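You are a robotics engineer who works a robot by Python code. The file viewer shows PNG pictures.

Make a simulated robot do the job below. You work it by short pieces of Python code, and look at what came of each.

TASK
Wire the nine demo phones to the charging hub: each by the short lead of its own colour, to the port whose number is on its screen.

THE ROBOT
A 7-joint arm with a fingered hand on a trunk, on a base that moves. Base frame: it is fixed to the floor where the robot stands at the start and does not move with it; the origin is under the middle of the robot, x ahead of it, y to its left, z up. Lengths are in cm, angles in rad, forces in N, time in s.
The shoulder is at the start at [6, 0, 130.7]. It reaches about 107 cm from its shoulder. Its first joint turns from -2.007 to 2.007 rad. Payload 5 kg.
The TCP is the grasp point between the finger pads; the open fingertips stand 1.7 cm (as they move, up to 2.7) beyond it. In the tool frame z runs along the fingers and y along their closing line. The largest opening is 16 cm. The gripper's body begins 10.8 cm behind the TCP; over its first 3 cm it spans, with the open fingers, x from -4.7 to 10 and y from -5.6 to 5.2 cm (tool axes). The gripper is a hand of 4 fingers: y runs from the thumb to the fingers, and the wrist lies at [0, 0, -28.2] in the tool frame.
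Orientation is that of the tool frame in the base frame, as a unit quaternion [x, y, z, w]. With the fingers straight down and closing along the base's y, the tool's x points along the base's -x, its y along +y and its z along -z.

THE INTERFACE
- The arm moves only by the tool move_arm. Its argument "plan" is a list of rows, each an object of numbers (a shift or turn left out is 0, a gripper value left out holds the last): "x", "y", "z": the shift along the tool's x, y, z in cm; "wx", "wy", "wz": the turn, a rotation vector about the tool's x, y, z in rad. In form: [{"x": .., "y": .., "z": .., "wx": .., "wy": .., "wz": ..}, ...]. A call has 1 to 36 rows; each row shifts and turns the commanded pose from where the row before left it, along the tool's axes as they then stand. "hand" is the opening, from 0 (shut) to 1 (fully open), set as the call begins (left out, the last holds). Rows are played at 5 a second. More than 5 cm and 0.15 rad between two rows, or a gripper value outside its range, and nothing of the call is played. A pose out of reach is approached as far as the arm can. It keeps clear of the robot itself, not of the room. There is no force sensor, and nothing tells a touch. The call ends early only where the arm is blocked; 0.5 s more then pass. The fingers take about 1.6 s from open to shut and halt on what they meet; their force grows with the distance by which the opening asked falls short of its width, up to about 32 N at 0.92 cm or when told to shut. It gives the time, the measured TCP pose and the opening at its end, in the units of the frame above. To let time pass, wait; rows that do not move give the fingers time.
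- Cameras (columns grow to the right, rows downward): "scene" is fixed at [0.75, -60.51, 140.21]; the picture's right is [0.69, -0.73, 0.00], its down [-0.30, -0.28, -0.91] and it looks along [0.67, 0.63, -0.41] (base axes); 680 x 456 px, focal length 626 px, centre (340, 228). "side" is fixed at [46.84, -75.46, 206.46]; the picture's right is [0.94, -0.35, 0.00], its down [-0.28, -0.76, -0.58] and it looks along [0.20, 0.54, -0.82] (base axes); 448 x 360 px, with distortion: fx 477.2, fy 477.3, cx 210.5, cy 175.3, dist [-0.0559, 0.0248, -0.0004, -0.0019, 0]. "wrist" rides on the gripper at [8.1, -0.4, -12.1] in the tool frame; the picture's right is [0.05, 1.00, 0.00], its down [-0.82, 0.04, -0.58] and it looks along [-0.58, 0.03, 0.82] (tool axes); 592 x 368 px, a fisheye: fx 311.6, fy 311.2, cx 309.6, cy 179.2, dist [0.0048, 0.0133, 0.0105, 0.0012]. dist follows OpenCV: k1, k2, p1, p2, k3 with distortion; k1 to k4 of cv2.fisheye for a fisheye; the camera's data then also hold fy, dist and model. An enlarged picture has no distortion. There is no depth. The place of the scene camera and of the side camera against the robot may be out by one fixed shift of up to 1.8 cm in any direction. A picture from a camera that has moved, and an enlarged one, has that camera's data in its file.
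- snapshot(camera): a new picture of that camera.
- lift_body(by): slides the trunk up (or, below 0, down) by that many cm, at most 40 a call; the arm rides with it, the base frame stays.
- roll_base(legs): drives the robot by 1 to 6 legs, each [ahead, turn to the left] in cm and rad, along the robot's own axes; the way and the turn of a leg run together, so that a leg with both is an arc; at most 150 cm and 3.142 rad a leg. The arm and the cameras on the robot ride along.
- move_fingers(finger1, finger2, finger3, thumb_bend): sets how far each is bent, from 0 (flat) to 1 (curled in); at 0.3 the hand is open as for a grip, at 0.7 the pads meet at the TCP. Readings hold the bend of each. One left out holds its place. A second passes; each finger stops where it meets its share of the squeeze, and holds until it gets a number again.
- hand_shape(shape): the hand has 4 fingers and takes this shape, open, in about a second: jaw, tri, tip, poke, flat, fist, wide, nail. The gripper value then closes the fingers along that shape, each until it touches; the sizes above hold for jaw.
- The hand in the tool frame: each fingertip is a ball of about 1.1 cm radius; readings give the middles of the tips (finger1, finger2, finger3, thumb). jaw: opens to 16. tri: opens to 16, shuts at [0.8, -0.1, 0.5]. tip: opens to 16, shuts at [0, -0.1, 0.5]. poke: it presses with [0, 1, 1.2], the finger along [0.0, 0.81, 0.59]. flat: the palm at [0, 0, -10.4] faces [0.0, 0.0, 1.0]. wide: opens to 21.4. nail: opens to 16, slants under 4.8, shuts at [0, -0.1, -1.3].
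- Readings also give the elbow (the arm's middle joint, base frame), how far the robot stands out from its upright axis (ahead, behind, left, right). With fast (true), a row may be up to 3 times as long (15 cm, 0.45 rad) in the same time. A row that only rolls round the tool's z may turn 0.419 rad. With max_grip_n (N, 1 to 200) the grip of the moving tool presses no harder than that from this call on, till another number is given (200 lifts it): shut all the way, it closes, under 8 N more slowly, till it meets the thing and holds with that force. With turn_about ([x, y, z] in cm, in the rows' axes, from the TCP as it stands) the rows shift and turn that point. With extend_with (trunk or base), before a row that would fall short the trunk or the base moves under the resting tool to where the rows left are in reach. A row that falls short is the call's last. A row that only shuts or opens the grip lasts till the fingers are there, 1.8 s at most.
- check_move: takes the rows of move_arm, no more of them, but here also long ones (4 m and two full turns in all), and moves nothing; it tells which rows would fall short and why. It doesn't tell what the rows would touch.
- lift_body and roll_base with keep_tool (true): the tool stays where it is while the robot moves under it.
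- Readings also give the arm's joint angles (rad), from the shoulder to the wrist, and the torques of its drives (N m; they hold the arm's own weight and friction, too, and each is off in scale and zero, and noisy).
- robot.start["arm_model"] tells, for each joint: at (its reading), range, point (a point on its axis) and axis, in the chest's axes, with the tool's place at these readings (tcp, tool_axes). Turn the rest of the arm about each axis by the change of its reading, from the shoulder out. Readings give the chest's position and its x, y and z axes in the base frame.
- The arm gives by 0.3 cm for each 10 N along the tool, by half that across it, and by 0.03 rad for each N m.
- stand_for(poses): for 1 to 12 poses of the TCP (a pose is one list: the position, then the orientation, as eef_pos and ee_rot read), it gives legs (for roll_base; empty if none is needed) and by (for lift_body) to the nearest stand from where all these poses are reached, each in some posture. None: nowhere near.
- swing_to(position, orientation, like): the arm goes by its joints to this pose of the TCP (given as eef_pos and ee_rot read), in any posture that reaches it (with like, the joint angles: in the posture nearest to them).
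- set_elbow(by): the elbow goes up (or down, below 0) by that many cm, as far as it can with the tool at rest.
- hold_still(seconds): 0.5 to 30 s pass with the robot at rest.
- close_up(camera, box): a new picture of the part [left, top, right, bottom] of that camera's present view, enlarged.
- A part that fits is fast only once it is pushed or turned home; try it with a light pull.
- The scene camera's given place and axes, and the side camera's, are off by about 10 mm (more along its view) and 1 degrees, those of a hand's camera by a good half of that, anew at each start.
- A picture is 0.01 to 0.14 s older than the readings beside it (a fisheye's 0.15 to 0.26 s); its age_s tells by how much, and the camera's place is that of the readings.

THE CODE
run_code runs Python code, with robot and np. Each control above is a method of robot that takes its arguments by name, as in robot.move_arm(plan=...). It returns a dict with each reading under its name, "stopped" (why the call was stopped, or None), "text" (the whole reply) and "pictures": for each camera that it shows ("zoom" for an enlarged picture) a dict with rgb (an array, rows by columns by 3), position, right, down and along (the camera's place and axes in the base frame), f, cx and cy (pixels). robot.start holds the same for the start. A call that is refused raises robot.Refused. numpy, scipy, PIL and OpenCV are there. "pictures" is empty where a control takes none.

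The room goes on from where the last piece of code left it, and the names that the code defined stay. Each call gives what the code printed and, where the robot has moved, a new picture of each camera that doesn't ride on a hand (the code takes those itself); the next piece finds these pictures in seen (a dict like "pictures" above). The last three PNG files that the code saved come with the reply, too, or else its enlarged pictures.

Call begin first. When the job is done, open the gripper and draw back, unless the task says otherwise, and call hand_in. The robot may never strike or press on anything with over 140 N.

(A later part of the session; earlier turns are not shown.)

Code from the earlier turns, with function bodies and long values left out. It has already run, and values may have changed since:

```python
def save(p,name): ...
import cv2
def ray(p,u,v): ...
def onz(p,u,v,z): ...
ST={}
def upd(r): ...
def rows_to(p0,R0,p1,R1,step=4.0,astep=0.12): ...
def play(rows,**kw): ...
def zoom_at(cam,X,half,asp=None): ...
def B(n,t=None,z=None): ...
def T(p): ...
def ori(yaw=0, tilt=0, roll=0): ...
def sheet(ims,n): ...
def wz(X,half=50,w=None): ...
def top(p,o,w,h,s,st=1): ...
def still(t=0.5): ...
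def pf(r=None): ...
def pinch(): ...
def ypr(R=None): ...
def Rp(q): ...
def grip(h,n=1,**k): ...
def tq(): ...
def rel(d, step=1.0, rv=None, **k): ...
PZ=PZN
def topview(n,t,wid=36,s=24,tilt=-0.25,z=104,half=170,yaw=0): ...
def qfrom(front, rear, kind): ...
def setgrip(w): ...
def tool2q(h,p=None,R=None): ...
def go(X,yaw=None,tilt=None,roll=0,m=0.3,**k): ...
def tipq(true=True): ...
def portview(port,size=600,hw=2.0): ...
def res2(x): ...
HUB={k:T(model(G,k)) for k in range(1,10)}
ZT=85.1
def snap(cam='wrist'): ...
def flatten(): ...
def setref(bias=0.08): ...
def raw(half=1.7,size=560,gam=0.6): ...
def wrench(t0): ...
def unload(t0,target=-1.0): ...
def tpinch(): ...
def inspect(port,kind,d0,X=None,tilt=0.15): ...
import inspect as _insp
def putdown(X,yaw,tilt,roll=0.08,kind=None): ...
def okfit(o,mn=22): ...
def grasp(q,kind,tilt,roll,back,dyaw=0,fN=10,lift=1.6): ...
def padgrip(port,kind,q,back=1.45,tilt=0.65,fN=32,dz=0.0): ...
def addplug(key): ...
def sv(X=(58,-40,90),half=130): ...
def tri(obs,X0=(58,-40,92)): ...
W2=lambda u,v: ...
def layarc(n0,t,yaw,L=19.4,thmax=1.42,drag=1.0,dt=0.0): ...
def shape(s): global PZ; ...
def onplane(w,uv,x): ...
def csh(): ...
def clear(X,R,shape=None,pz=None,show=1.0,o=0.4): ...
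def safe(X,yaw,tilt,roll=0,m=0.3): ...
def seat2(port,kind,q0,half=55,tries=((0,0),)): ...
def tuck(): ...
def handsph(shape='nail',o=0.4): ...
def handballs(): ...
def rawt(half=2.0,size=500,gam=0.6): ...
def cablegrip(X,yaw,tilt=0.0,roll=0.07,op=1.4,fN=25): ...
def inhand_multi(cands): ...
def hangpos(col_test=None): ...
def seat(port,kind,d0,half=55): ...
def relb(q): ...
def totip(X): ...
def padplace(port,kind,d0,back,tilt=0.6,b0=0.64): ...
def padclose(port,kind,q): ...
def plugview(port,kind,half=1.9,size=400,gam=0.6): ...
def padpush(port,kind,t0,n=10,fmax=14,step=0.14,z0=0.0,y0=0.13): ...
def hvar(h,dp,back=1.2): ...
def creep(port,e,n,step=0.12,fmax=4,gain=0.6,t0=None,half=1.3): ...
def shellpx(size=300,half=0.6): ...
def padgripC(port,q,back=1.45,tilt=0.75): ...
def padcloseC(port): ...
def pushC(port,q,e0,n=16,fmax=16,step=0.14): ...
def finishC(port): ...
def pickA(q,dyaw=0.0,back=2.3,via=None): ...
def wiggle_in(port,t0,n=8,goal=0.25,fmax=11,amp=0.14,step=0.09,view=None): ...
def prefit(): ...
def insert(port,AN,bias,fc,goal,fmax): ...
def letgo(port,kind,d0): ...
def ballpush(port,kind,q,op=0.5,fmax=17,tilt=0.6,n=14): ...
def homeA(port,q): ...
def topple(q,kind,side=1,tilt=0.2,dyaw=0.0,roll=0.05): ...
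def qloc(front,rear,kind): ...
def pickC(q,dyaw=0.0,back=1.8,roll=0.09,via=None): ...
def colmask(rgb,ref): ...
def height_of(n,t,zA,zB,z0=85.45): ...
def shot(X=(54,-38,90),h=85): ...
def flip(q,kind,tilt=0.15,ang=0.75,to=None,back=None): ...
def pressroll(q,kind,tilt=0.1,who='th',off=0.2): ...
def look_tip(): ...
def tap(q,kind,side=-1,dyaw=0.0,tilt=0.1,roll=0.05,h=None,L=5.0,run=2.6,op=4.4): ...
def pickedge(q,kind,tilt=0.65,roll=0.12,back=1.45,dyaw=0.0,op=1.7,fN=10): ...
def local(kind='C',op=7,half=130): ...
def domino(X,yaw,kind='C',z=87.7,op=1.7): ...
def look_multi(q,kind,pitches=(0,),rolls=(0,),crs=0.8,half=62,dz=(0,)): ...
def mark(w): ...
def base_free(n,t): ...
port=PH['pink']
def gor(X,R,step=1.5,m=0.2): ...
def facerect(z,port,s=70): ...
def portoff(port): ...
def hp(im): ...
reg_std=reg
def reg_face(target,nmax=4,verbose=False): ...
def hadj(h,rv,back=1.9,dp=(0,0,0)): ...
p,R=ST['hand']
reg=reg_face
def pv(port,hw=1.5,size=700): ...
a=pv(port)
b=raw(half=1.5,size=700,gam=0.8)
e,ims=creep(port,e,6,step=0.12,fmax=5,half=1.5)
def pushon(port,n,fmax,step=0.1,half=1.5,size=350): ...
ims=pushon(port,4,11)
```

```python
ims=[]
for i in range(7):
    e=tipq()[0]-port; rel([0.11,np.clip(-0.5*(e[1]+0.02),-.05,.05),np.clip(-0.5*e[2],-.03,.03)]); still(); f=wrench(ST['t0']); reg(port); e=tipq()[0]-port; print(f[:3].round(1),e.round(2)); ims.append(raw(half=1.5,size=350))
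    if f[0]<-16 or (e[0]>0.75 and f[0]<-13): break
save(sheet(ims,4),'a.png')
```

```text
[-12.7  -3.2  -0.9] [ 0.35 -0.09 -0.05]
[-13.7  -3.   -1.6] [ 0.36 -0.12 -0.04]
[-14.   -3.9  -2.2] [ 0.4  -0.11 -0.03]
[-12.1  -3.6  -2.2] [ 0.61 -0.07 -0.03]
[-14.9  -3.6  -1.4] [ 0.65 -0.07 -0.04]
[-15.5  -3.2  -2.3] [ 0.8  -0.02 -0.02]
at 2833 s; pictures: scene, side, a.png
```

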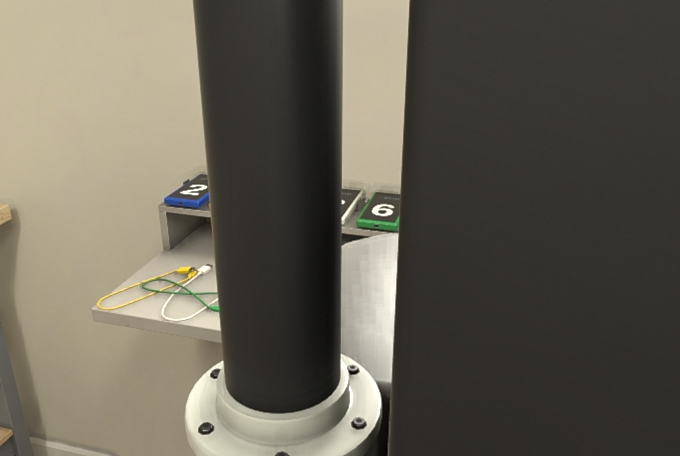

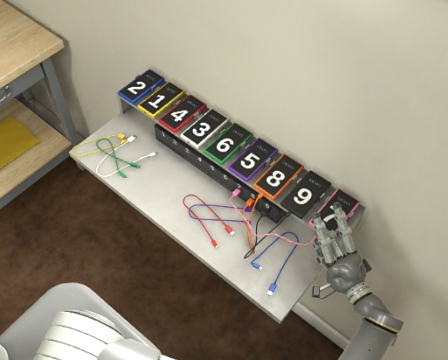

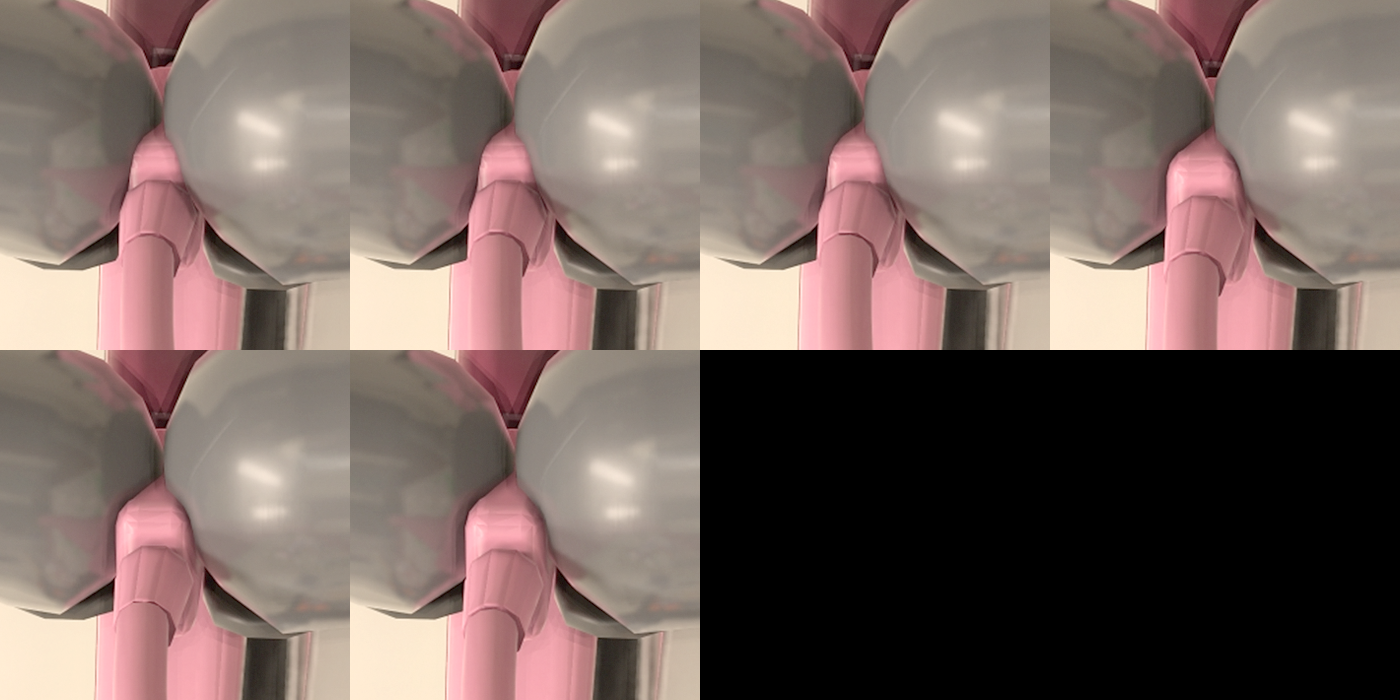

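```python
rel([-0.35,0,0]); still(); print(wrench(ST['t0']).round(1)); unload(ST['t0']); grip(1.7/16,max_grip_n=200); still(); reg(port,verbose=True); a=plugview(port,'C',half=2.0,size=500)
def ballmid():
    f=np.array(ST['r']['fingertips']); c=(f[1]+f[3])/2; c[1]+=0.09; return T(ST['pt']+ST['Rtrue']@c)
print(ballmid()-port)
tgt=port+[-1.7,0,0]
for i in range(3):
    reg(port); d=tgt-ballmid(); d[0]-=0.0; print(d.round(2),round(ST['rms'],2))
    if np.abs(d).max()<0.08: break
    rel(d,0.5); still()
b=plugview(port,'C',half=2.0,size=500); pf(); save(np.hstack([a,b,cv2.resize(sv(port+[-2,0,0],20),(500,500))]),'a.png')
```

```text
[-10.2  -1.1  -0.1  -0.3   0.1  -1.4]
unloaded [-0.6 -1.5 -2.4 -0.1 -0.  -1. ]
face off [ 0.   -0.05  0.16] 0.82
[-1.42  -0.337  0.31 ]
[-0.28  0.34 -0.31] 0.82
[0.11 0.04 0.07] 0.71
[-0.07  0.01 -0.03] 0.75
nail 1.73 [0.0, 0.71, 0.02, 0.56] [[3.02, 12.56, -1.48], [0.06, 1.95, -1.15], [-2.99, 12.32, -1.4], [-0.05, -2.14, -1.4]]
at 2840 s; pictures: scene, side, a.png
```

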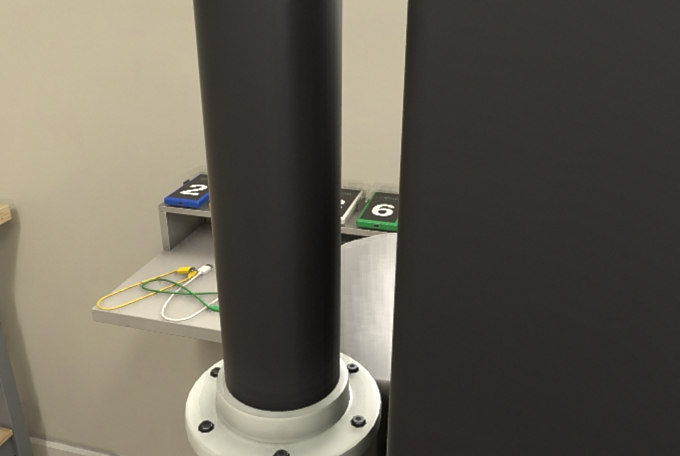

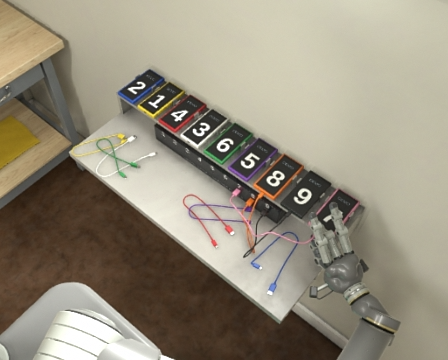

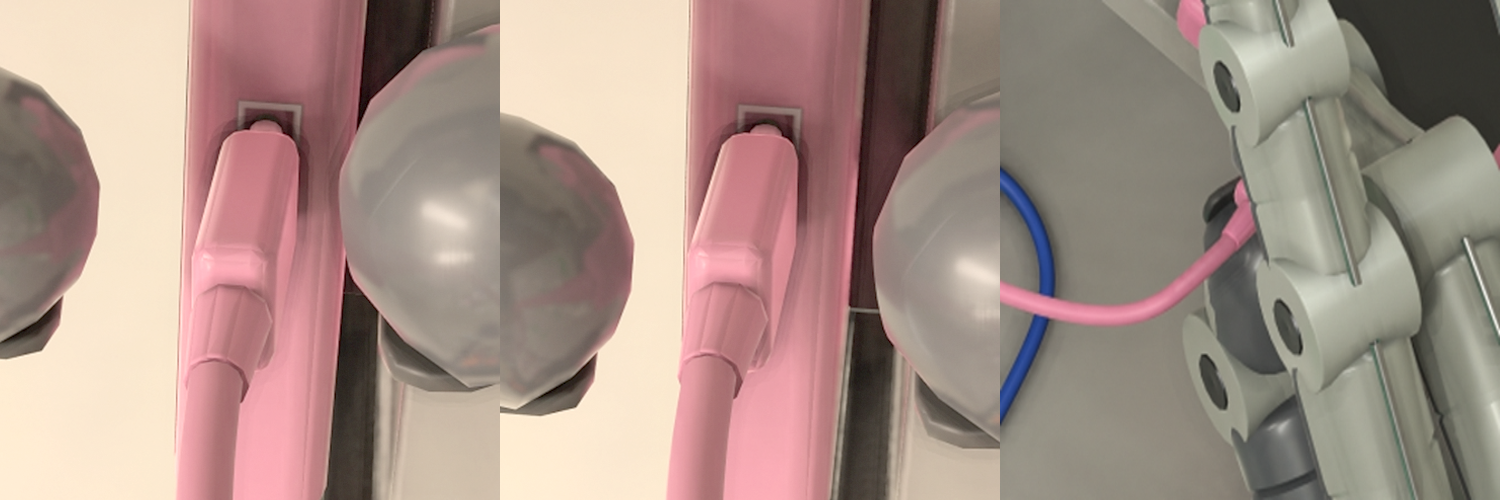

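```python
q,o=seat(port,'C',0.3); a=o['im']; print(q-np.r_[port,0,0,0],relb(q)); save(cv2.resize(a,(600,600)),'a.png')
```

```text
gap to face 0.39 (in 0.33) ang [-0.08 -0.04 -0.02] fit 51/53
[-0.39   0.024  0.014 -0.079 -0.043 -0.023] [array([-1.39, -0.  ,  1.91]), array([-1.06, -0.26, -2.17])]
at 2840 s; pictures: a.png
```

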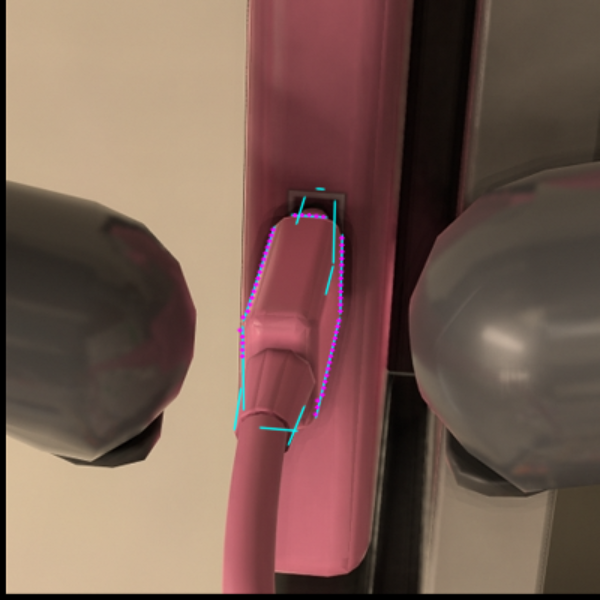

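```python
rel([-0.2,0.1,0.02]); still(); reg(port); print(ballmid()-port)
ST['t0']=tq(); grip(0.0,max_grip_n=6); still(1.0); play([{}]*2,max_grip_n=32); flatten(); still(); reg(port); e0=ballmid()-port; print(wrench(ST['t0']).round(1),e0.round(2)); ims=[plugview(port,'C',half=1.7,size=350)]
for i in range(12):
    e=ballmid()-port; rel([0.13,np.clip(-0.4*(e[1]-(e0[1]-0.12)),-.04,.04),np.clip(-0.4*e[2],-.04,.04)]); still(); f=wrench(ST['t0']); reg(port); e=ballmid()-port; print(f[:3].round(1),e.round(2),round(ST['rms'],2))
    stop=f[0]<-19 or (e[0]>e0[0]+0.39+0.15 and f[0]<-15)
    if i%2 or stop: ims.append(plugview(port,'C',half=1.7,size=350))
    if stop: break
save(sheet(ims,4),'a.png')
```

```text
[-1.857  0.118  0.116]
fingers 12.74 [0.0, 0.75, 0.01, 0.87] [[3.04, 12.6, -1.54], [-0.04, 0.92, -1.38], [-2.97, 12.62, -1.59], [-0.02, -1.29, -1.5]]
[ 3.5  0.1 -0.7  0.4 -0.2  0.3] [-1.87 -0.01  0.01]
[ 1.5  0.6 -1. ] [-1.85 -0.03  0.01] 0.76
[-5.   0.5 -0.4] [-1.82 -0.02  0.  ] 0.77
[-6.7  1.3  0.6] [-1.81 -0.05 -0.03] 0.74
[-9.4  2.   0.1] [-1.79 -0.06 -0.02] 0.74
[-13.5   2.4   0.5] [-1.59 -0.1   0.  ] 0.79
[-11.    2.3   0.2] [-1.42 -0.09 -0.01] 0.77
[-13.    2.4   0.4] [-1.4  -0.1  -0.01] 0.77
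[-14.6   2.4  -0.3] [-1.38 -0.12 -0.01] 0.78
[-19.4   2.8   0.3] [-1.32 -0.1  -0.02] 0.76
at 2855 s; pictures: scene, side, a.png
```

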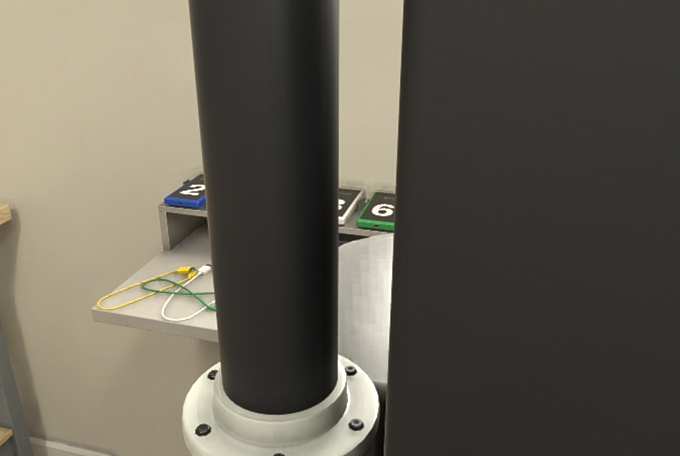

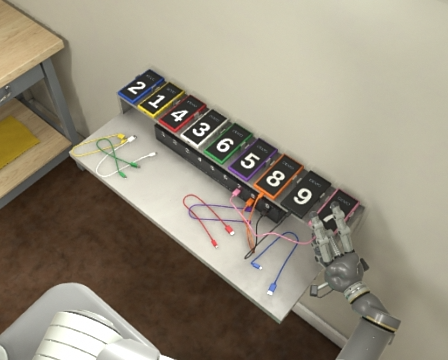

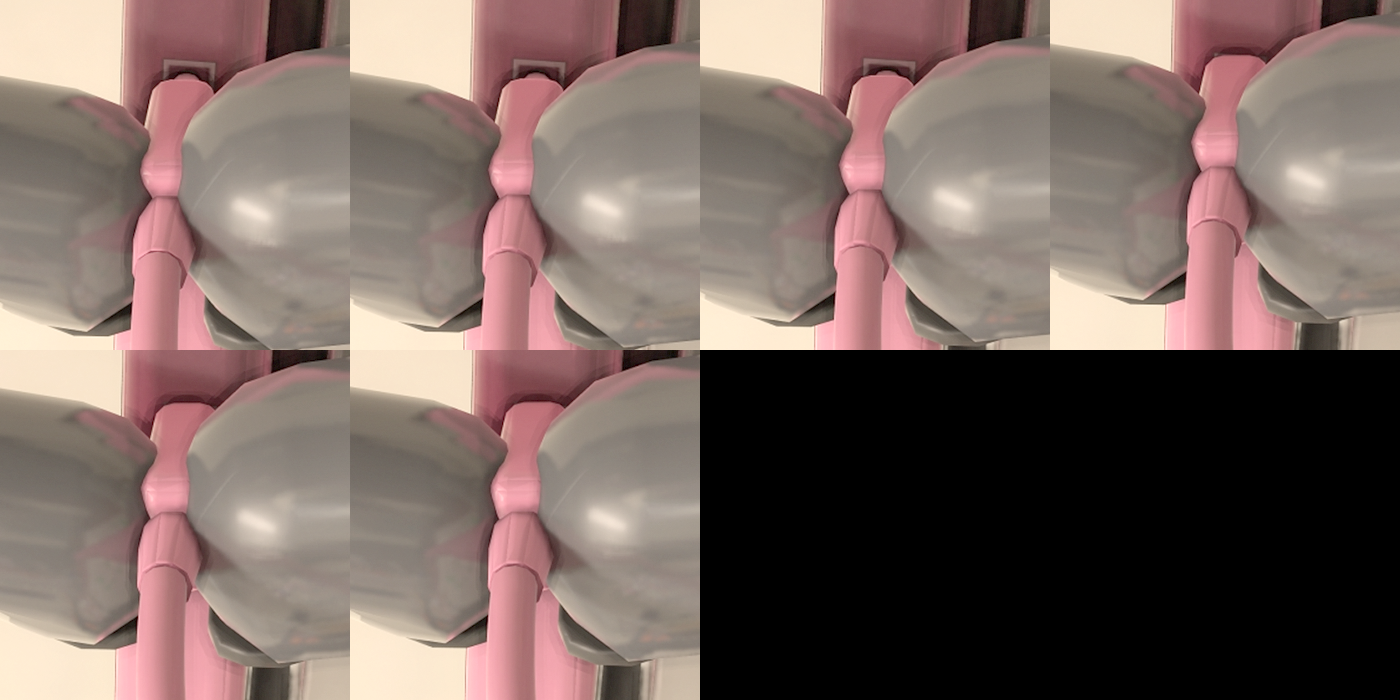

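```python
rel([-0.5,0,0]); still(); unload(ST['t0']); grip(2.6/16,max_grip_n=200); still(); q,o=seat(port,'C',0.7); a=o['im']
rel([-0.8,-2.6,0],0.8); gor([62,-76,101],ori(0,0.45,1.3),1.5); gor([58,-70,108],ori(0,0.45,0.6),2.5); gor([56,-68,108],ori(0,0.3,0),2.5); ST['yaw']=0; reg=reg_std; addplug('pink')
go(port+[-3.0,0,4.0],0,0.45,0.05); still(); im=inspect(port,'C',0.68); save(np.hstack([cv2.resize(a,(400,400)),im]),'a.png')
```

```text
unloaded [ 0.   0.7 -3.3  0.1 -0.   0.3]
gap to face -0.03 (in 0.75) ang [-0.02 -0.02 -0.07] fit 48/50
gap to face -0.03 (in 0.75) ang [-0.02  0.07 -0.09] fit 46/46
at 2872 s; pictures: scene, side, a.png
```

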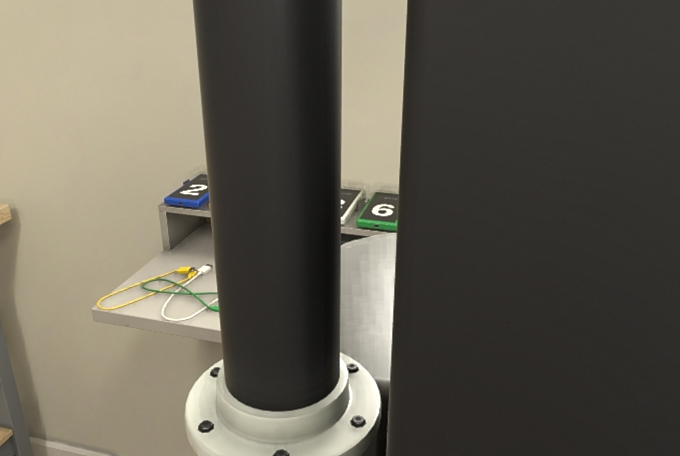

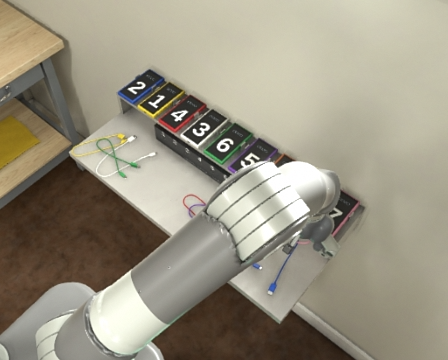

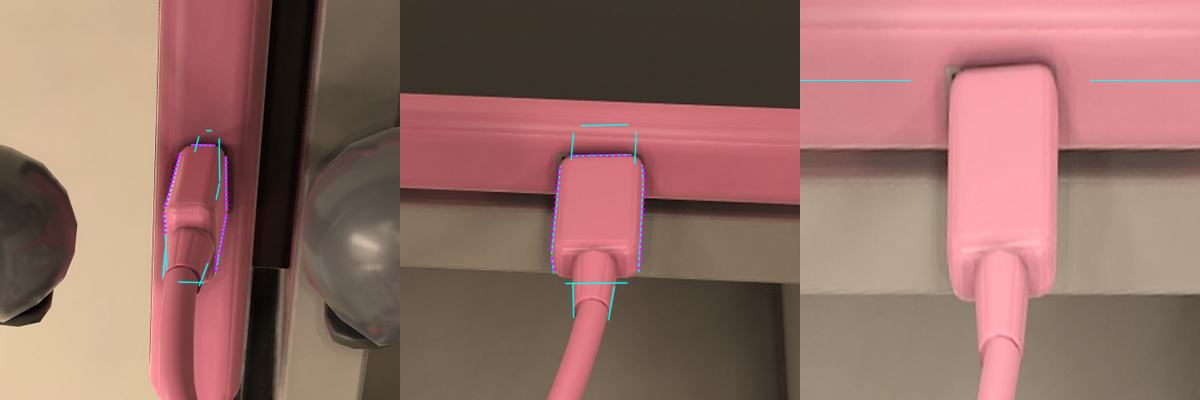

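```python
go([55,-66,108],0,0.2,0); go([48,-60,116],0,0.2,0); base_free(-4,-24); ST['yaw']=ypr()[0]; upd(robot.set_elbow(by=30)); print(ST['r']['joint angles'])
setgrip(14); go([50,-34,108],0,0.0); im=topview(53,-36,44,26,z=107,half=200); ST['yaw']=0; save(im,'a.png'); reg(HUB[5],verbose=True)
```

```text
None [ -4.932 -24.092   0.028] [ 43.29  -23.944 116.175] [-0.003  0.196  0.   ]
[0.747, 0.115, 0.754, 2.299, -0.321, 0.656, -1.595]
reg [5, ('d', 5), 4, 6] d [-0.019  0.045 -0.06 ] [-0.059 -0.22   0.095] rms 0.007824636867836299
at 2890 s; pictures: scene, side, a.png
```

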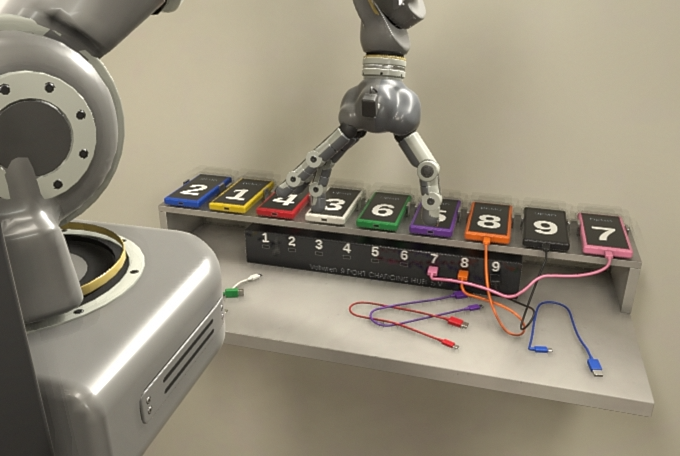

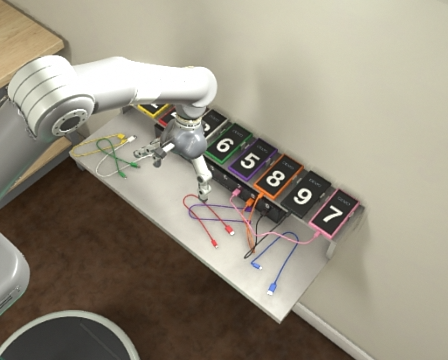

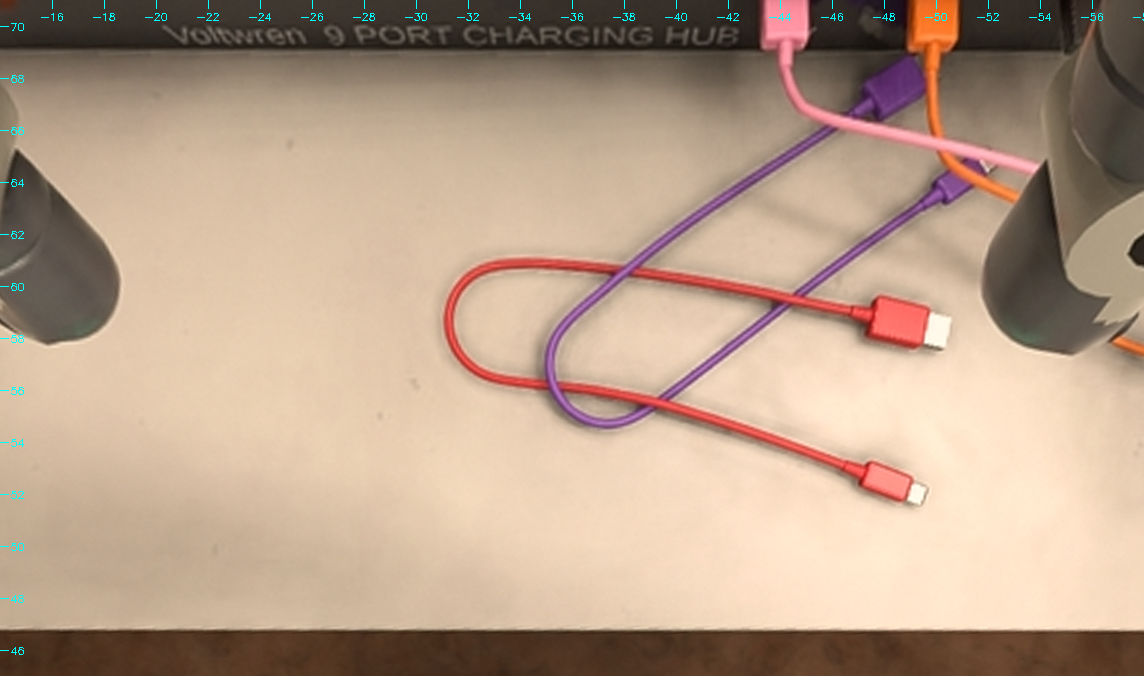

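```python
im=cablegrip((57.6,-35.3),-0.15,0.0,0.07); save(im,'a.png')
ims=[]
for X in ([54.5,-31.5,88.2],[51,-27,88.6],[47.5,-22.5,89]):
    go(X,-0.3,0,0.05,step=0.8,m=None); still(); ims.append(zoom_at('scene',B([56,-35,86]),120)['rgb'])
save(np.hstack(ims),'b.png')
```

```text
[]
touch [ 57.408 -35.371  86.142] [-1.092 -1.873  5.277]
nail 0.0 [0.17, 0.76, 0.15, 0.85] [[2.93, 10.6, -0.07], [-0.02, 0.71, -1.04], [-2.99, 10.78, -0.08], [-0.01, -1.27, -1.36]]
at 2917 s; pictures: scene, side, a.png
```

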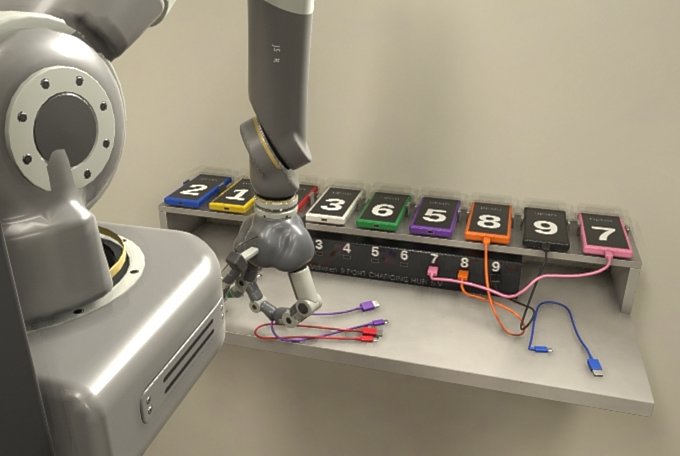

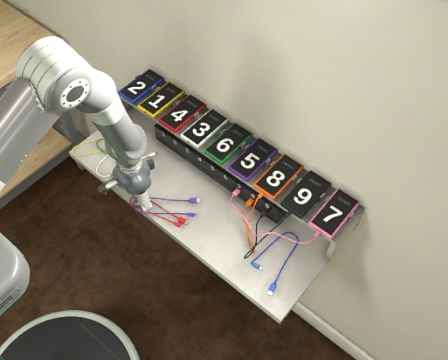

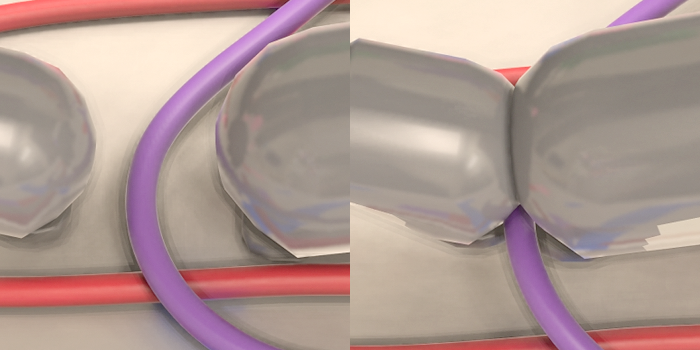

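```python
a=zoom_at('scene',B([53,-30,86]),90)['rgb']; b=sv((53,-29,86),55); print(a.shape,b.shape); w=snap()
def H(*ims,h=520): return np.hstack([cv2.resize(i,(int(i.shape[1]*h/i.shape[0]),h),interpolation=cv2.INTER_CUBIC) for i in ims])
save(H(a,b),'a.png'); save(cv2.resize(w['rgb'][::-1,::-1],None,fx=1.7,fy=1.7),'c.png')
```

```text
(456, 680, 3) (358, 448, 3)
at 2917 s; pictures: a.png, c.png
```

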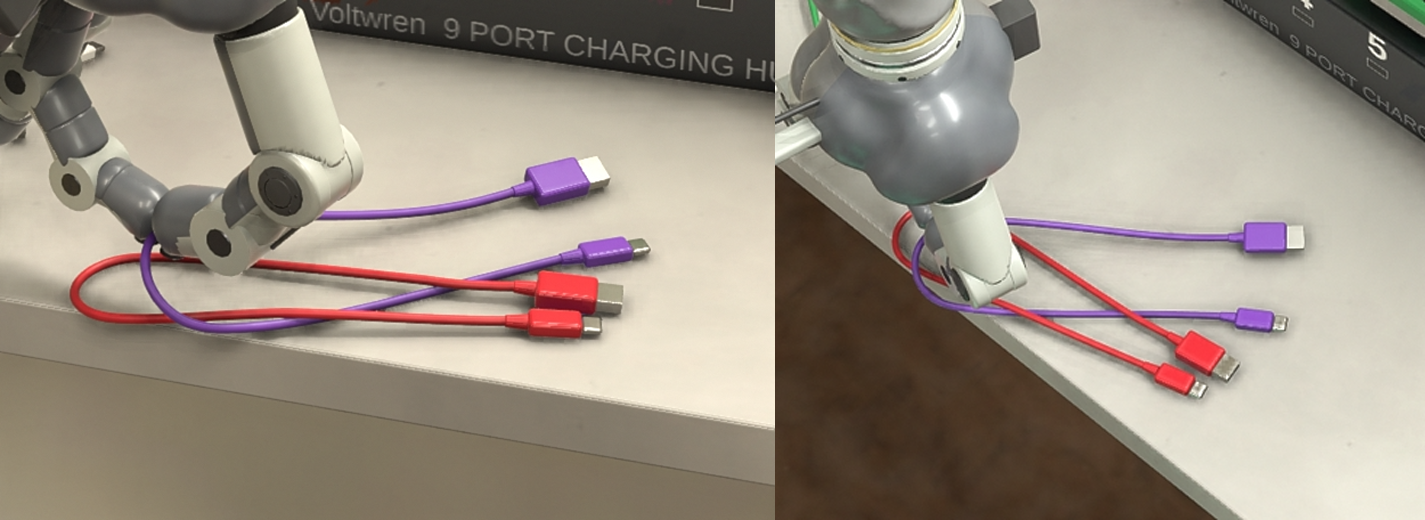

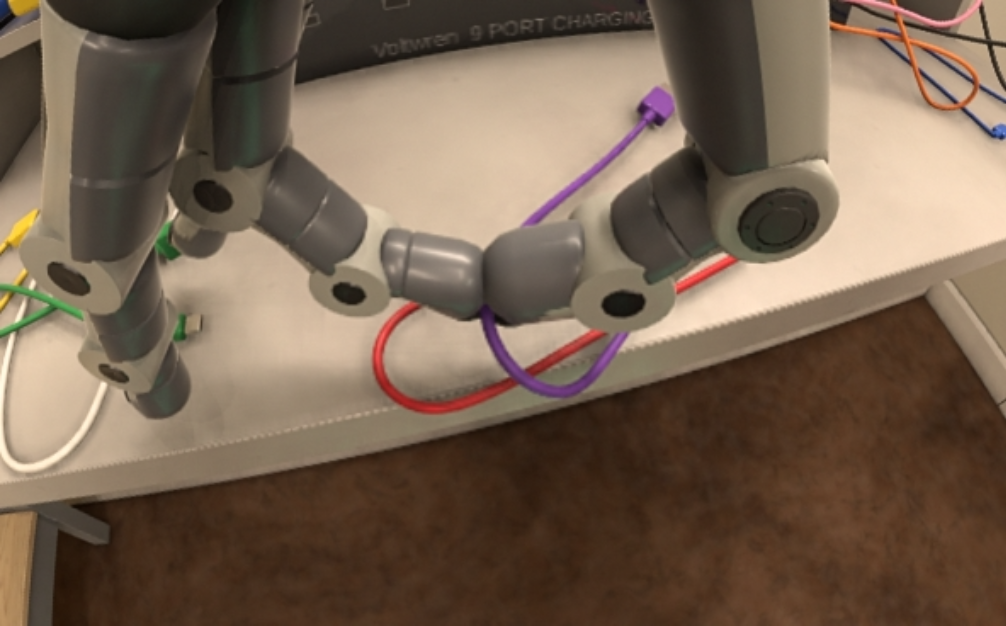

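```python
ims=[]
for X in ([51,-26.5,96],[55,-30,102],[58,-32,107],[59,-31,112]):
    go(X,-0.5,0,0,step=0.8); still(); ims.append(zoom_at('scene',B([55,-33,94]),130)['rgb'])
save(np.vstack([np.hstack(ims[:2]),np.hstack(ims[2:])]),'a.png')
```

```text
at 2929 s; pictures: scene, side, a.png
```

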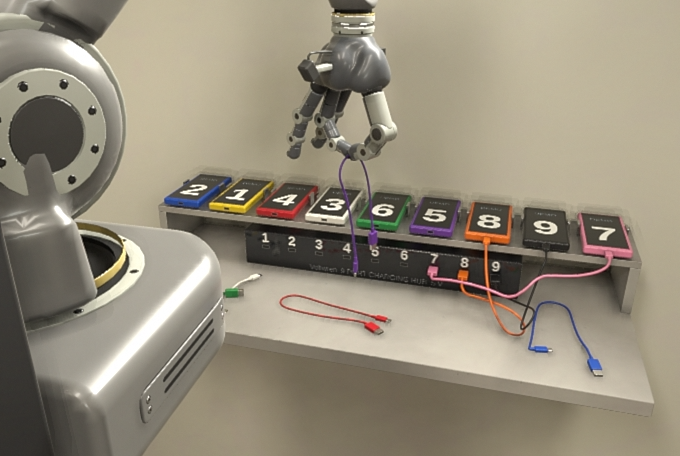

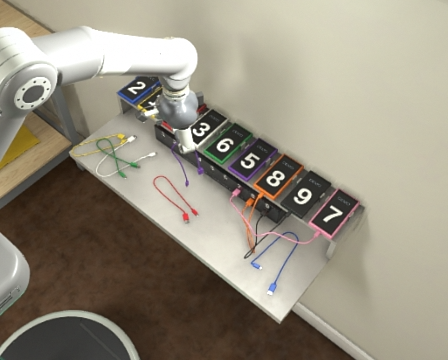

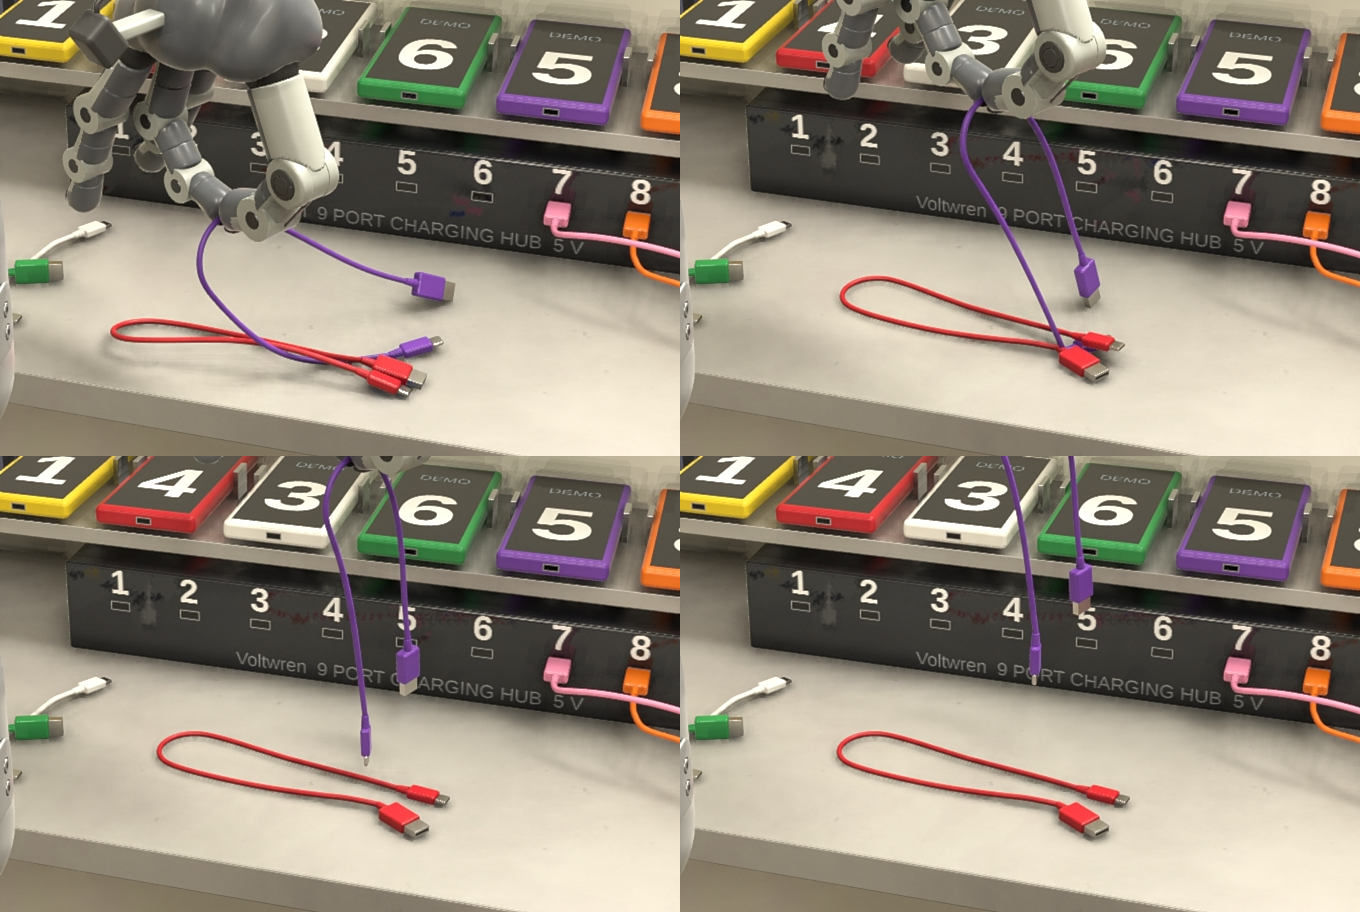

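```python
still(1.0); w=snap(); X=pinch(); z=wz([X[0]+1,X[1]-1,94],60,w)
a=zoom_at('scene',B([59,-31,94]),45)['rgb']; b=sv((59,-31,94),28)
save(H(top(z,[X[0],X[1],93],10,10,45,1),a,b,h=450),'a.png')
```

```text
at 2930 s; pictures: scene, side, a.png
```

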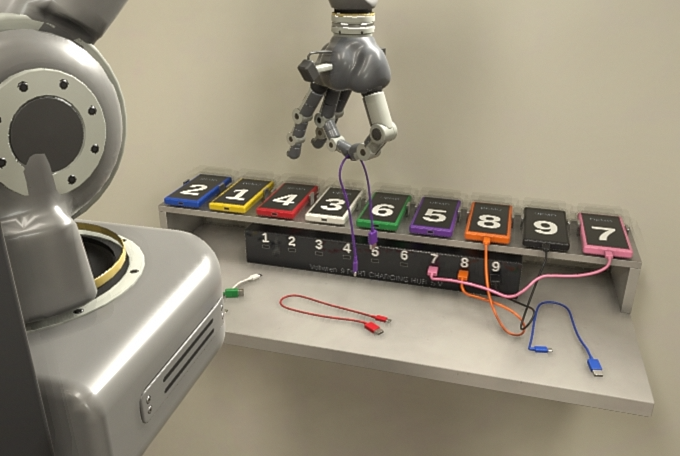

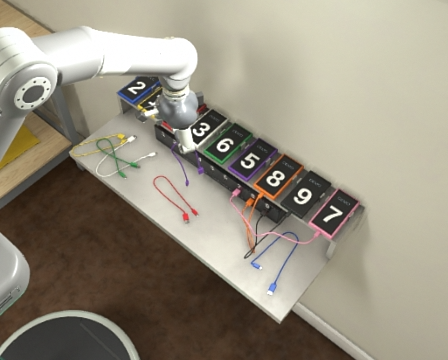

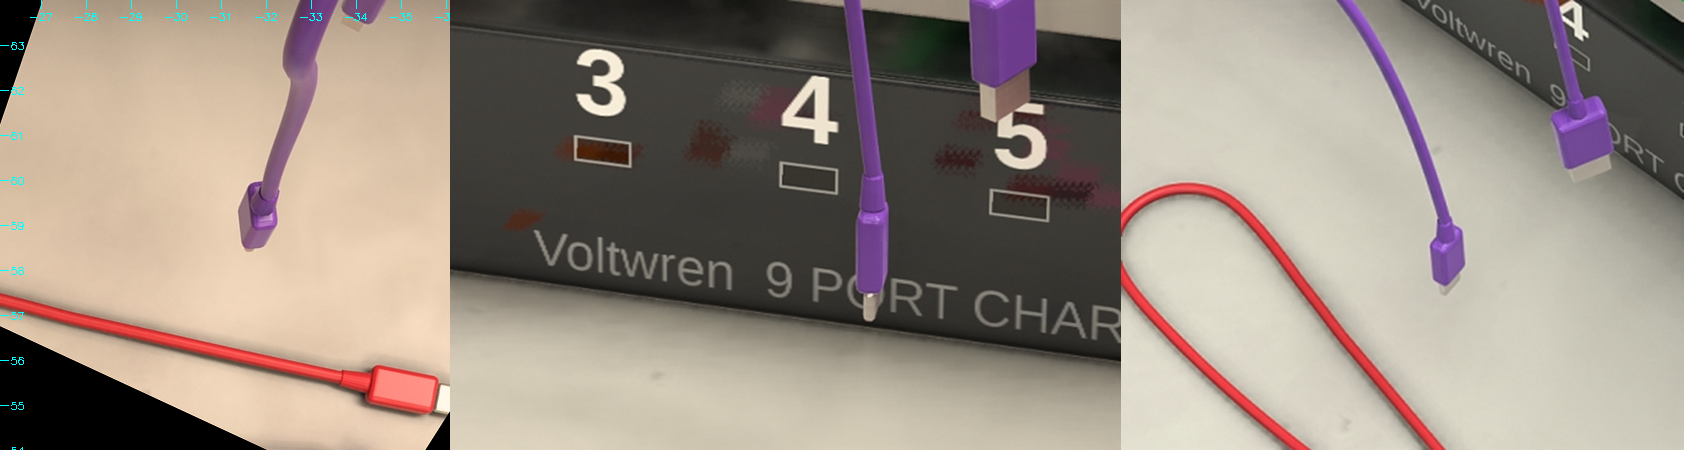

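```python
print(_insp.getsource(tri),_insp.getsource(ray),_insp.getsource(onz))
def tri2(ps,pd):
    a=snap('scene'); b=snap('side'); A_=np.zeros((3,3)); b_=np.zeros(3)
    for p,uv in ((a,ps),(b,pd)):
        d=np.array(ray(p,*uv)); d=d[-1] if d.ndim>1 else d; d=d/np.linalg.norm(d); M=np.eye(3)-np.outer(d,d); A_+=M; b_+=M@p['position']
    return T(np.linalg.solve(A_,b_))
print(tri2((355,277),(187,186)),tri2((373,248),(202,175)),tri2((347,157),(186,151)),pinch())
```

```text
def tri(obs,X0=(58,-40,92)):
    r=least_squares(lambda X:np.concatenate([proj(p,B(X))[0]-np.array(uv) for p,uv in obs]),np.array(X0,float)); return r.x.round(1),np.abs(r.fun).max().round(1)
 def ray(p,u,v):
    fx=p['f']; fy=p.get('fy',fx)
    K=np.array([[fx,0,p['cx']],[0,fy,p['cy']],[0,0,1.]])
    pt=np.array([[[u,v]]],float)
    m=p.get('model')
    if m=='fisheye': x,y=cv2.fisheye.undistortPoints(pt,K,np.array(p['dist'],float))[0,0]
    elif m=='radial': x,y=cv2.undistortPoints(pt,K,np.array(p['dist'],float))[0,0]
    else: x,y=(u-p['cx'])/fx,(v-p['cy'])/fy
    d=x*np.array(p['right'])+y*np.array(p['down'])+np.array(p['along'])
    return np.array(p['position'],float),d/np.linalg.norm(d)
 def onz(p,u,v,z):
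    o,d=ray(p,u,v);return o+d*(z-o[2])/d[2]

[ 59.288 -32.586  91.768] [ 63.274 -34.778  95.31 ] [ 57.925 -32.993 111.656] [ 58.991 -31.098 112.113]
at 2930 s; pictures: none, as the robot has not moved
```

```python
def lay(P,h,yaw,L,thmax=1.42,drag=0.7,rel_=True):
    hv=np.array([np.cos(h),np.sin(h),0]); P=np.array([P[0],P[1],0.])
    go(P+[0,0,ZT+L+2.5],yaw,0,0,step=1); still(1.5); rows=[]; p0,R=ST['p'],ST['R']
    for th in np.linspace(0.06,thmax,24):
        X=P-hv*(L*np.sin(th)+drag*th/thmax)+[0,0,ZT+0.9+L*np.cos(th)-0.9*min(1,th*5)*np.cos(th)]; c=clear(X,R,show=0.3)
        if c: raise RuntimeError(str(c))
        p1=B(X)-R@PZ; rows+=rows_to(p0,R,p1,R,1.5,0.1); p0=p1
    play(rows); still()
lay((60.5,-13),1.1,-0.82,20.3); a=zoom_at('scene',B([57,-24,86]),100)['rgb']; b=sv((57,-24,86),60); save(H(a,b),'a.png'); print(pinch())
```

```text
[ 50.761 -31.455  89.141]
at 2942 s; pictures: scene, side, a.png
```

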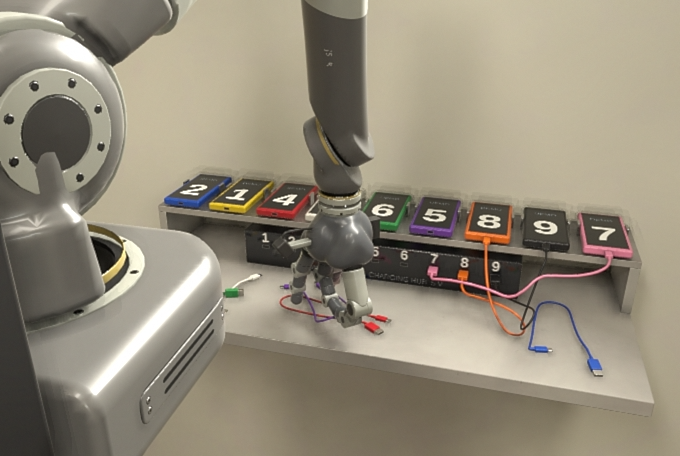

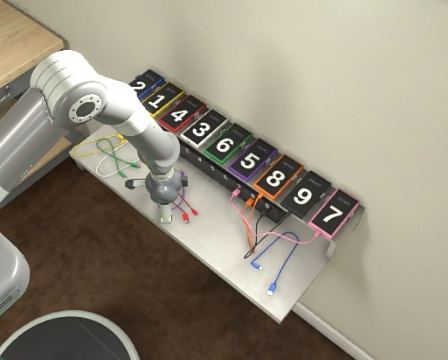

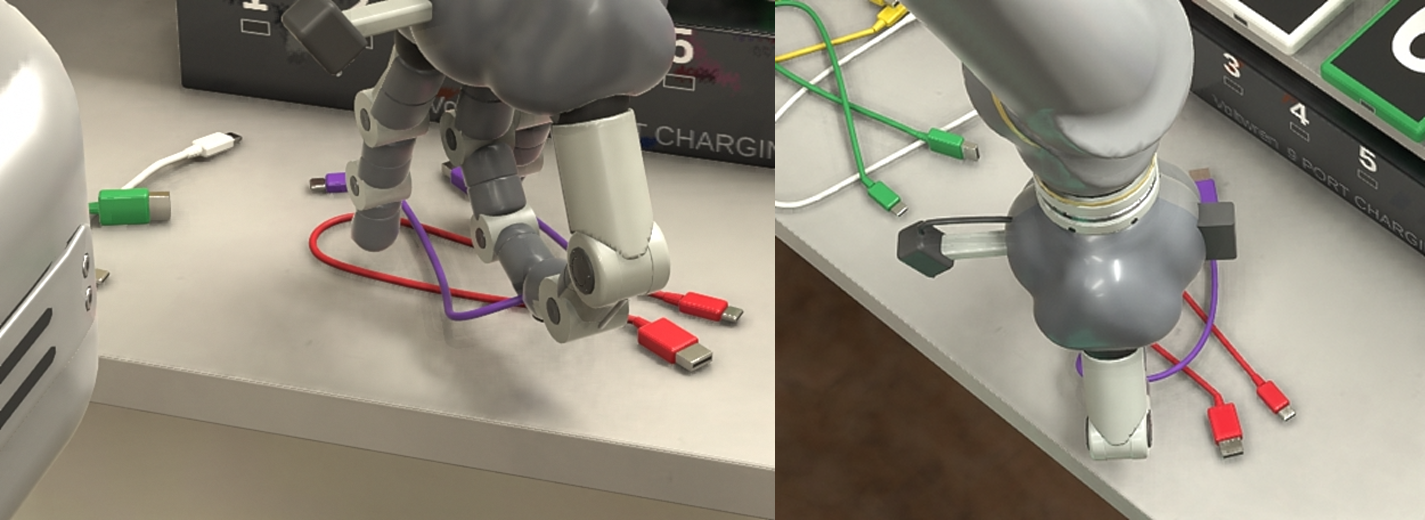

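```python
rel([0,0,-1.6],0.6); grip(2.0/16,max_grip_n=200); still(); rel([0,0,2],0.8); rel([0,0,6],2); setgrip(14); go([52,-24,104],0,0.0); im=topview(53,-22,44,26,z=107,half=200); ST['yaw']=0; save(im,'a.png')
```

```text
at 2952 s; pictures: scene, side, a.png
```

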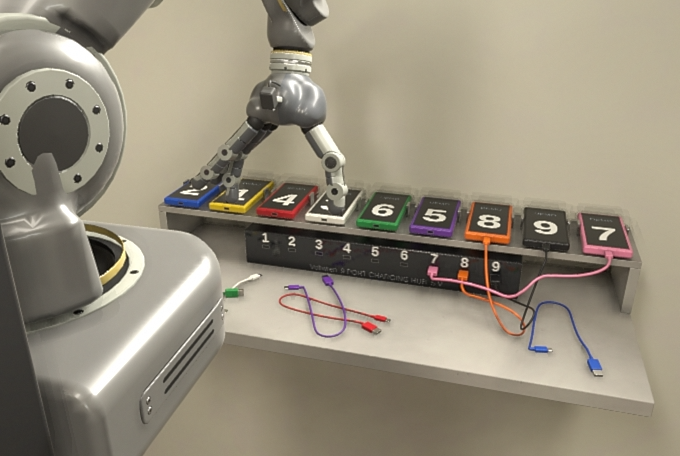

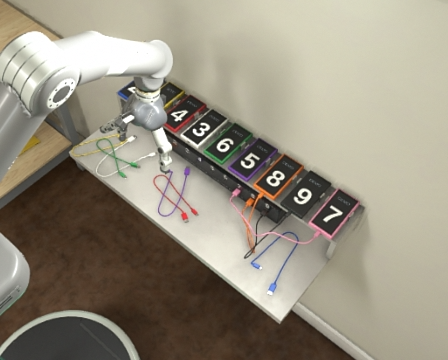

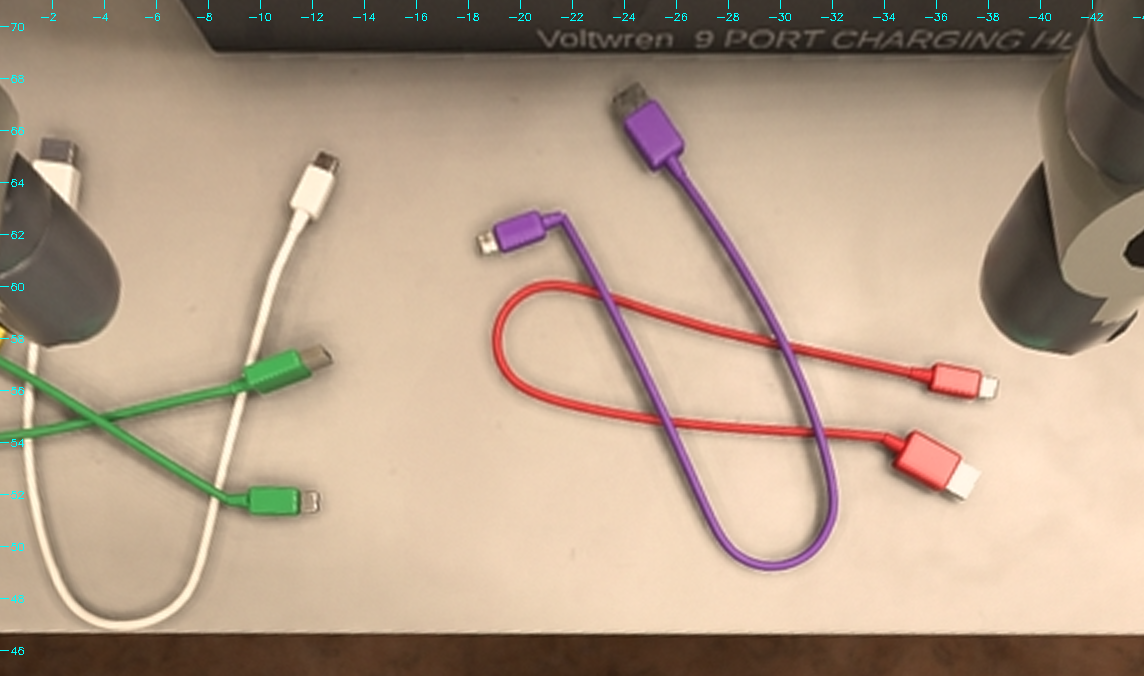

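```python
q=qfrom((638,110),(670,163),'A'); print(q)
im=pickA(q); save(im,'a.png'); print(ST['r']['joint angles'])
```

```text
[ 66.285 -24.831  85.475   0.543  -0.03    0.   ]
clearance [('f1', 'table', 0.06)]
plug [ 66.74 -24.66  85.35   0.59  -0.01  -0.01] fit 75/79 balls [-2.66  2.38  3.52] [-2.99 -2.15  3.04]
plug [ 66.78 -24.51  85.31   0.59  -0.    -0.  ] fit 65/72 balls [-2.3   2.33  2.01] [-2.41 -2.22  1.55]
touch [ 64.76  -25.919  86.575] [ 0.496 -0.179  2.791]
plug [ 66.91 -24.58  85.26   0.59  -0.    -0.  ] fit 53/57 balls [-2.54  2.16  1.5 ] [-2.67 -2.21  1.08]
touch [ 65.07  -25.768  86.545] [ 0.957 -0.369  3.156]
plug [ 66.88 -24.63  85.32   0.59  -0.    -0.01] fit 55/58 balls [-2.19  2.17  1.47] [-2.37 -2.2   0.94]
nail 0.63 [0.25, 0.73, 0.25, 0.58] [[2.98, 9.74, 0.34], [0.11, 1.3, -1.06], [-2.91, 9.64, 0.3], [-0.07, -1.84, -1.35]]
in hand: tilt 0.625 yaw -0.015 roll -0.060 pos [-1.019 -0.291  0.893] fit 54 52 0.0015 balls [-2.08  1.5   1.02] [-2.06 -1.65  1.17]
[0.892, 1.339, 0.784, 1.709, -0.923, 0.117, -1.948]
at 2977 s; pictures: scene, side, a.png
```

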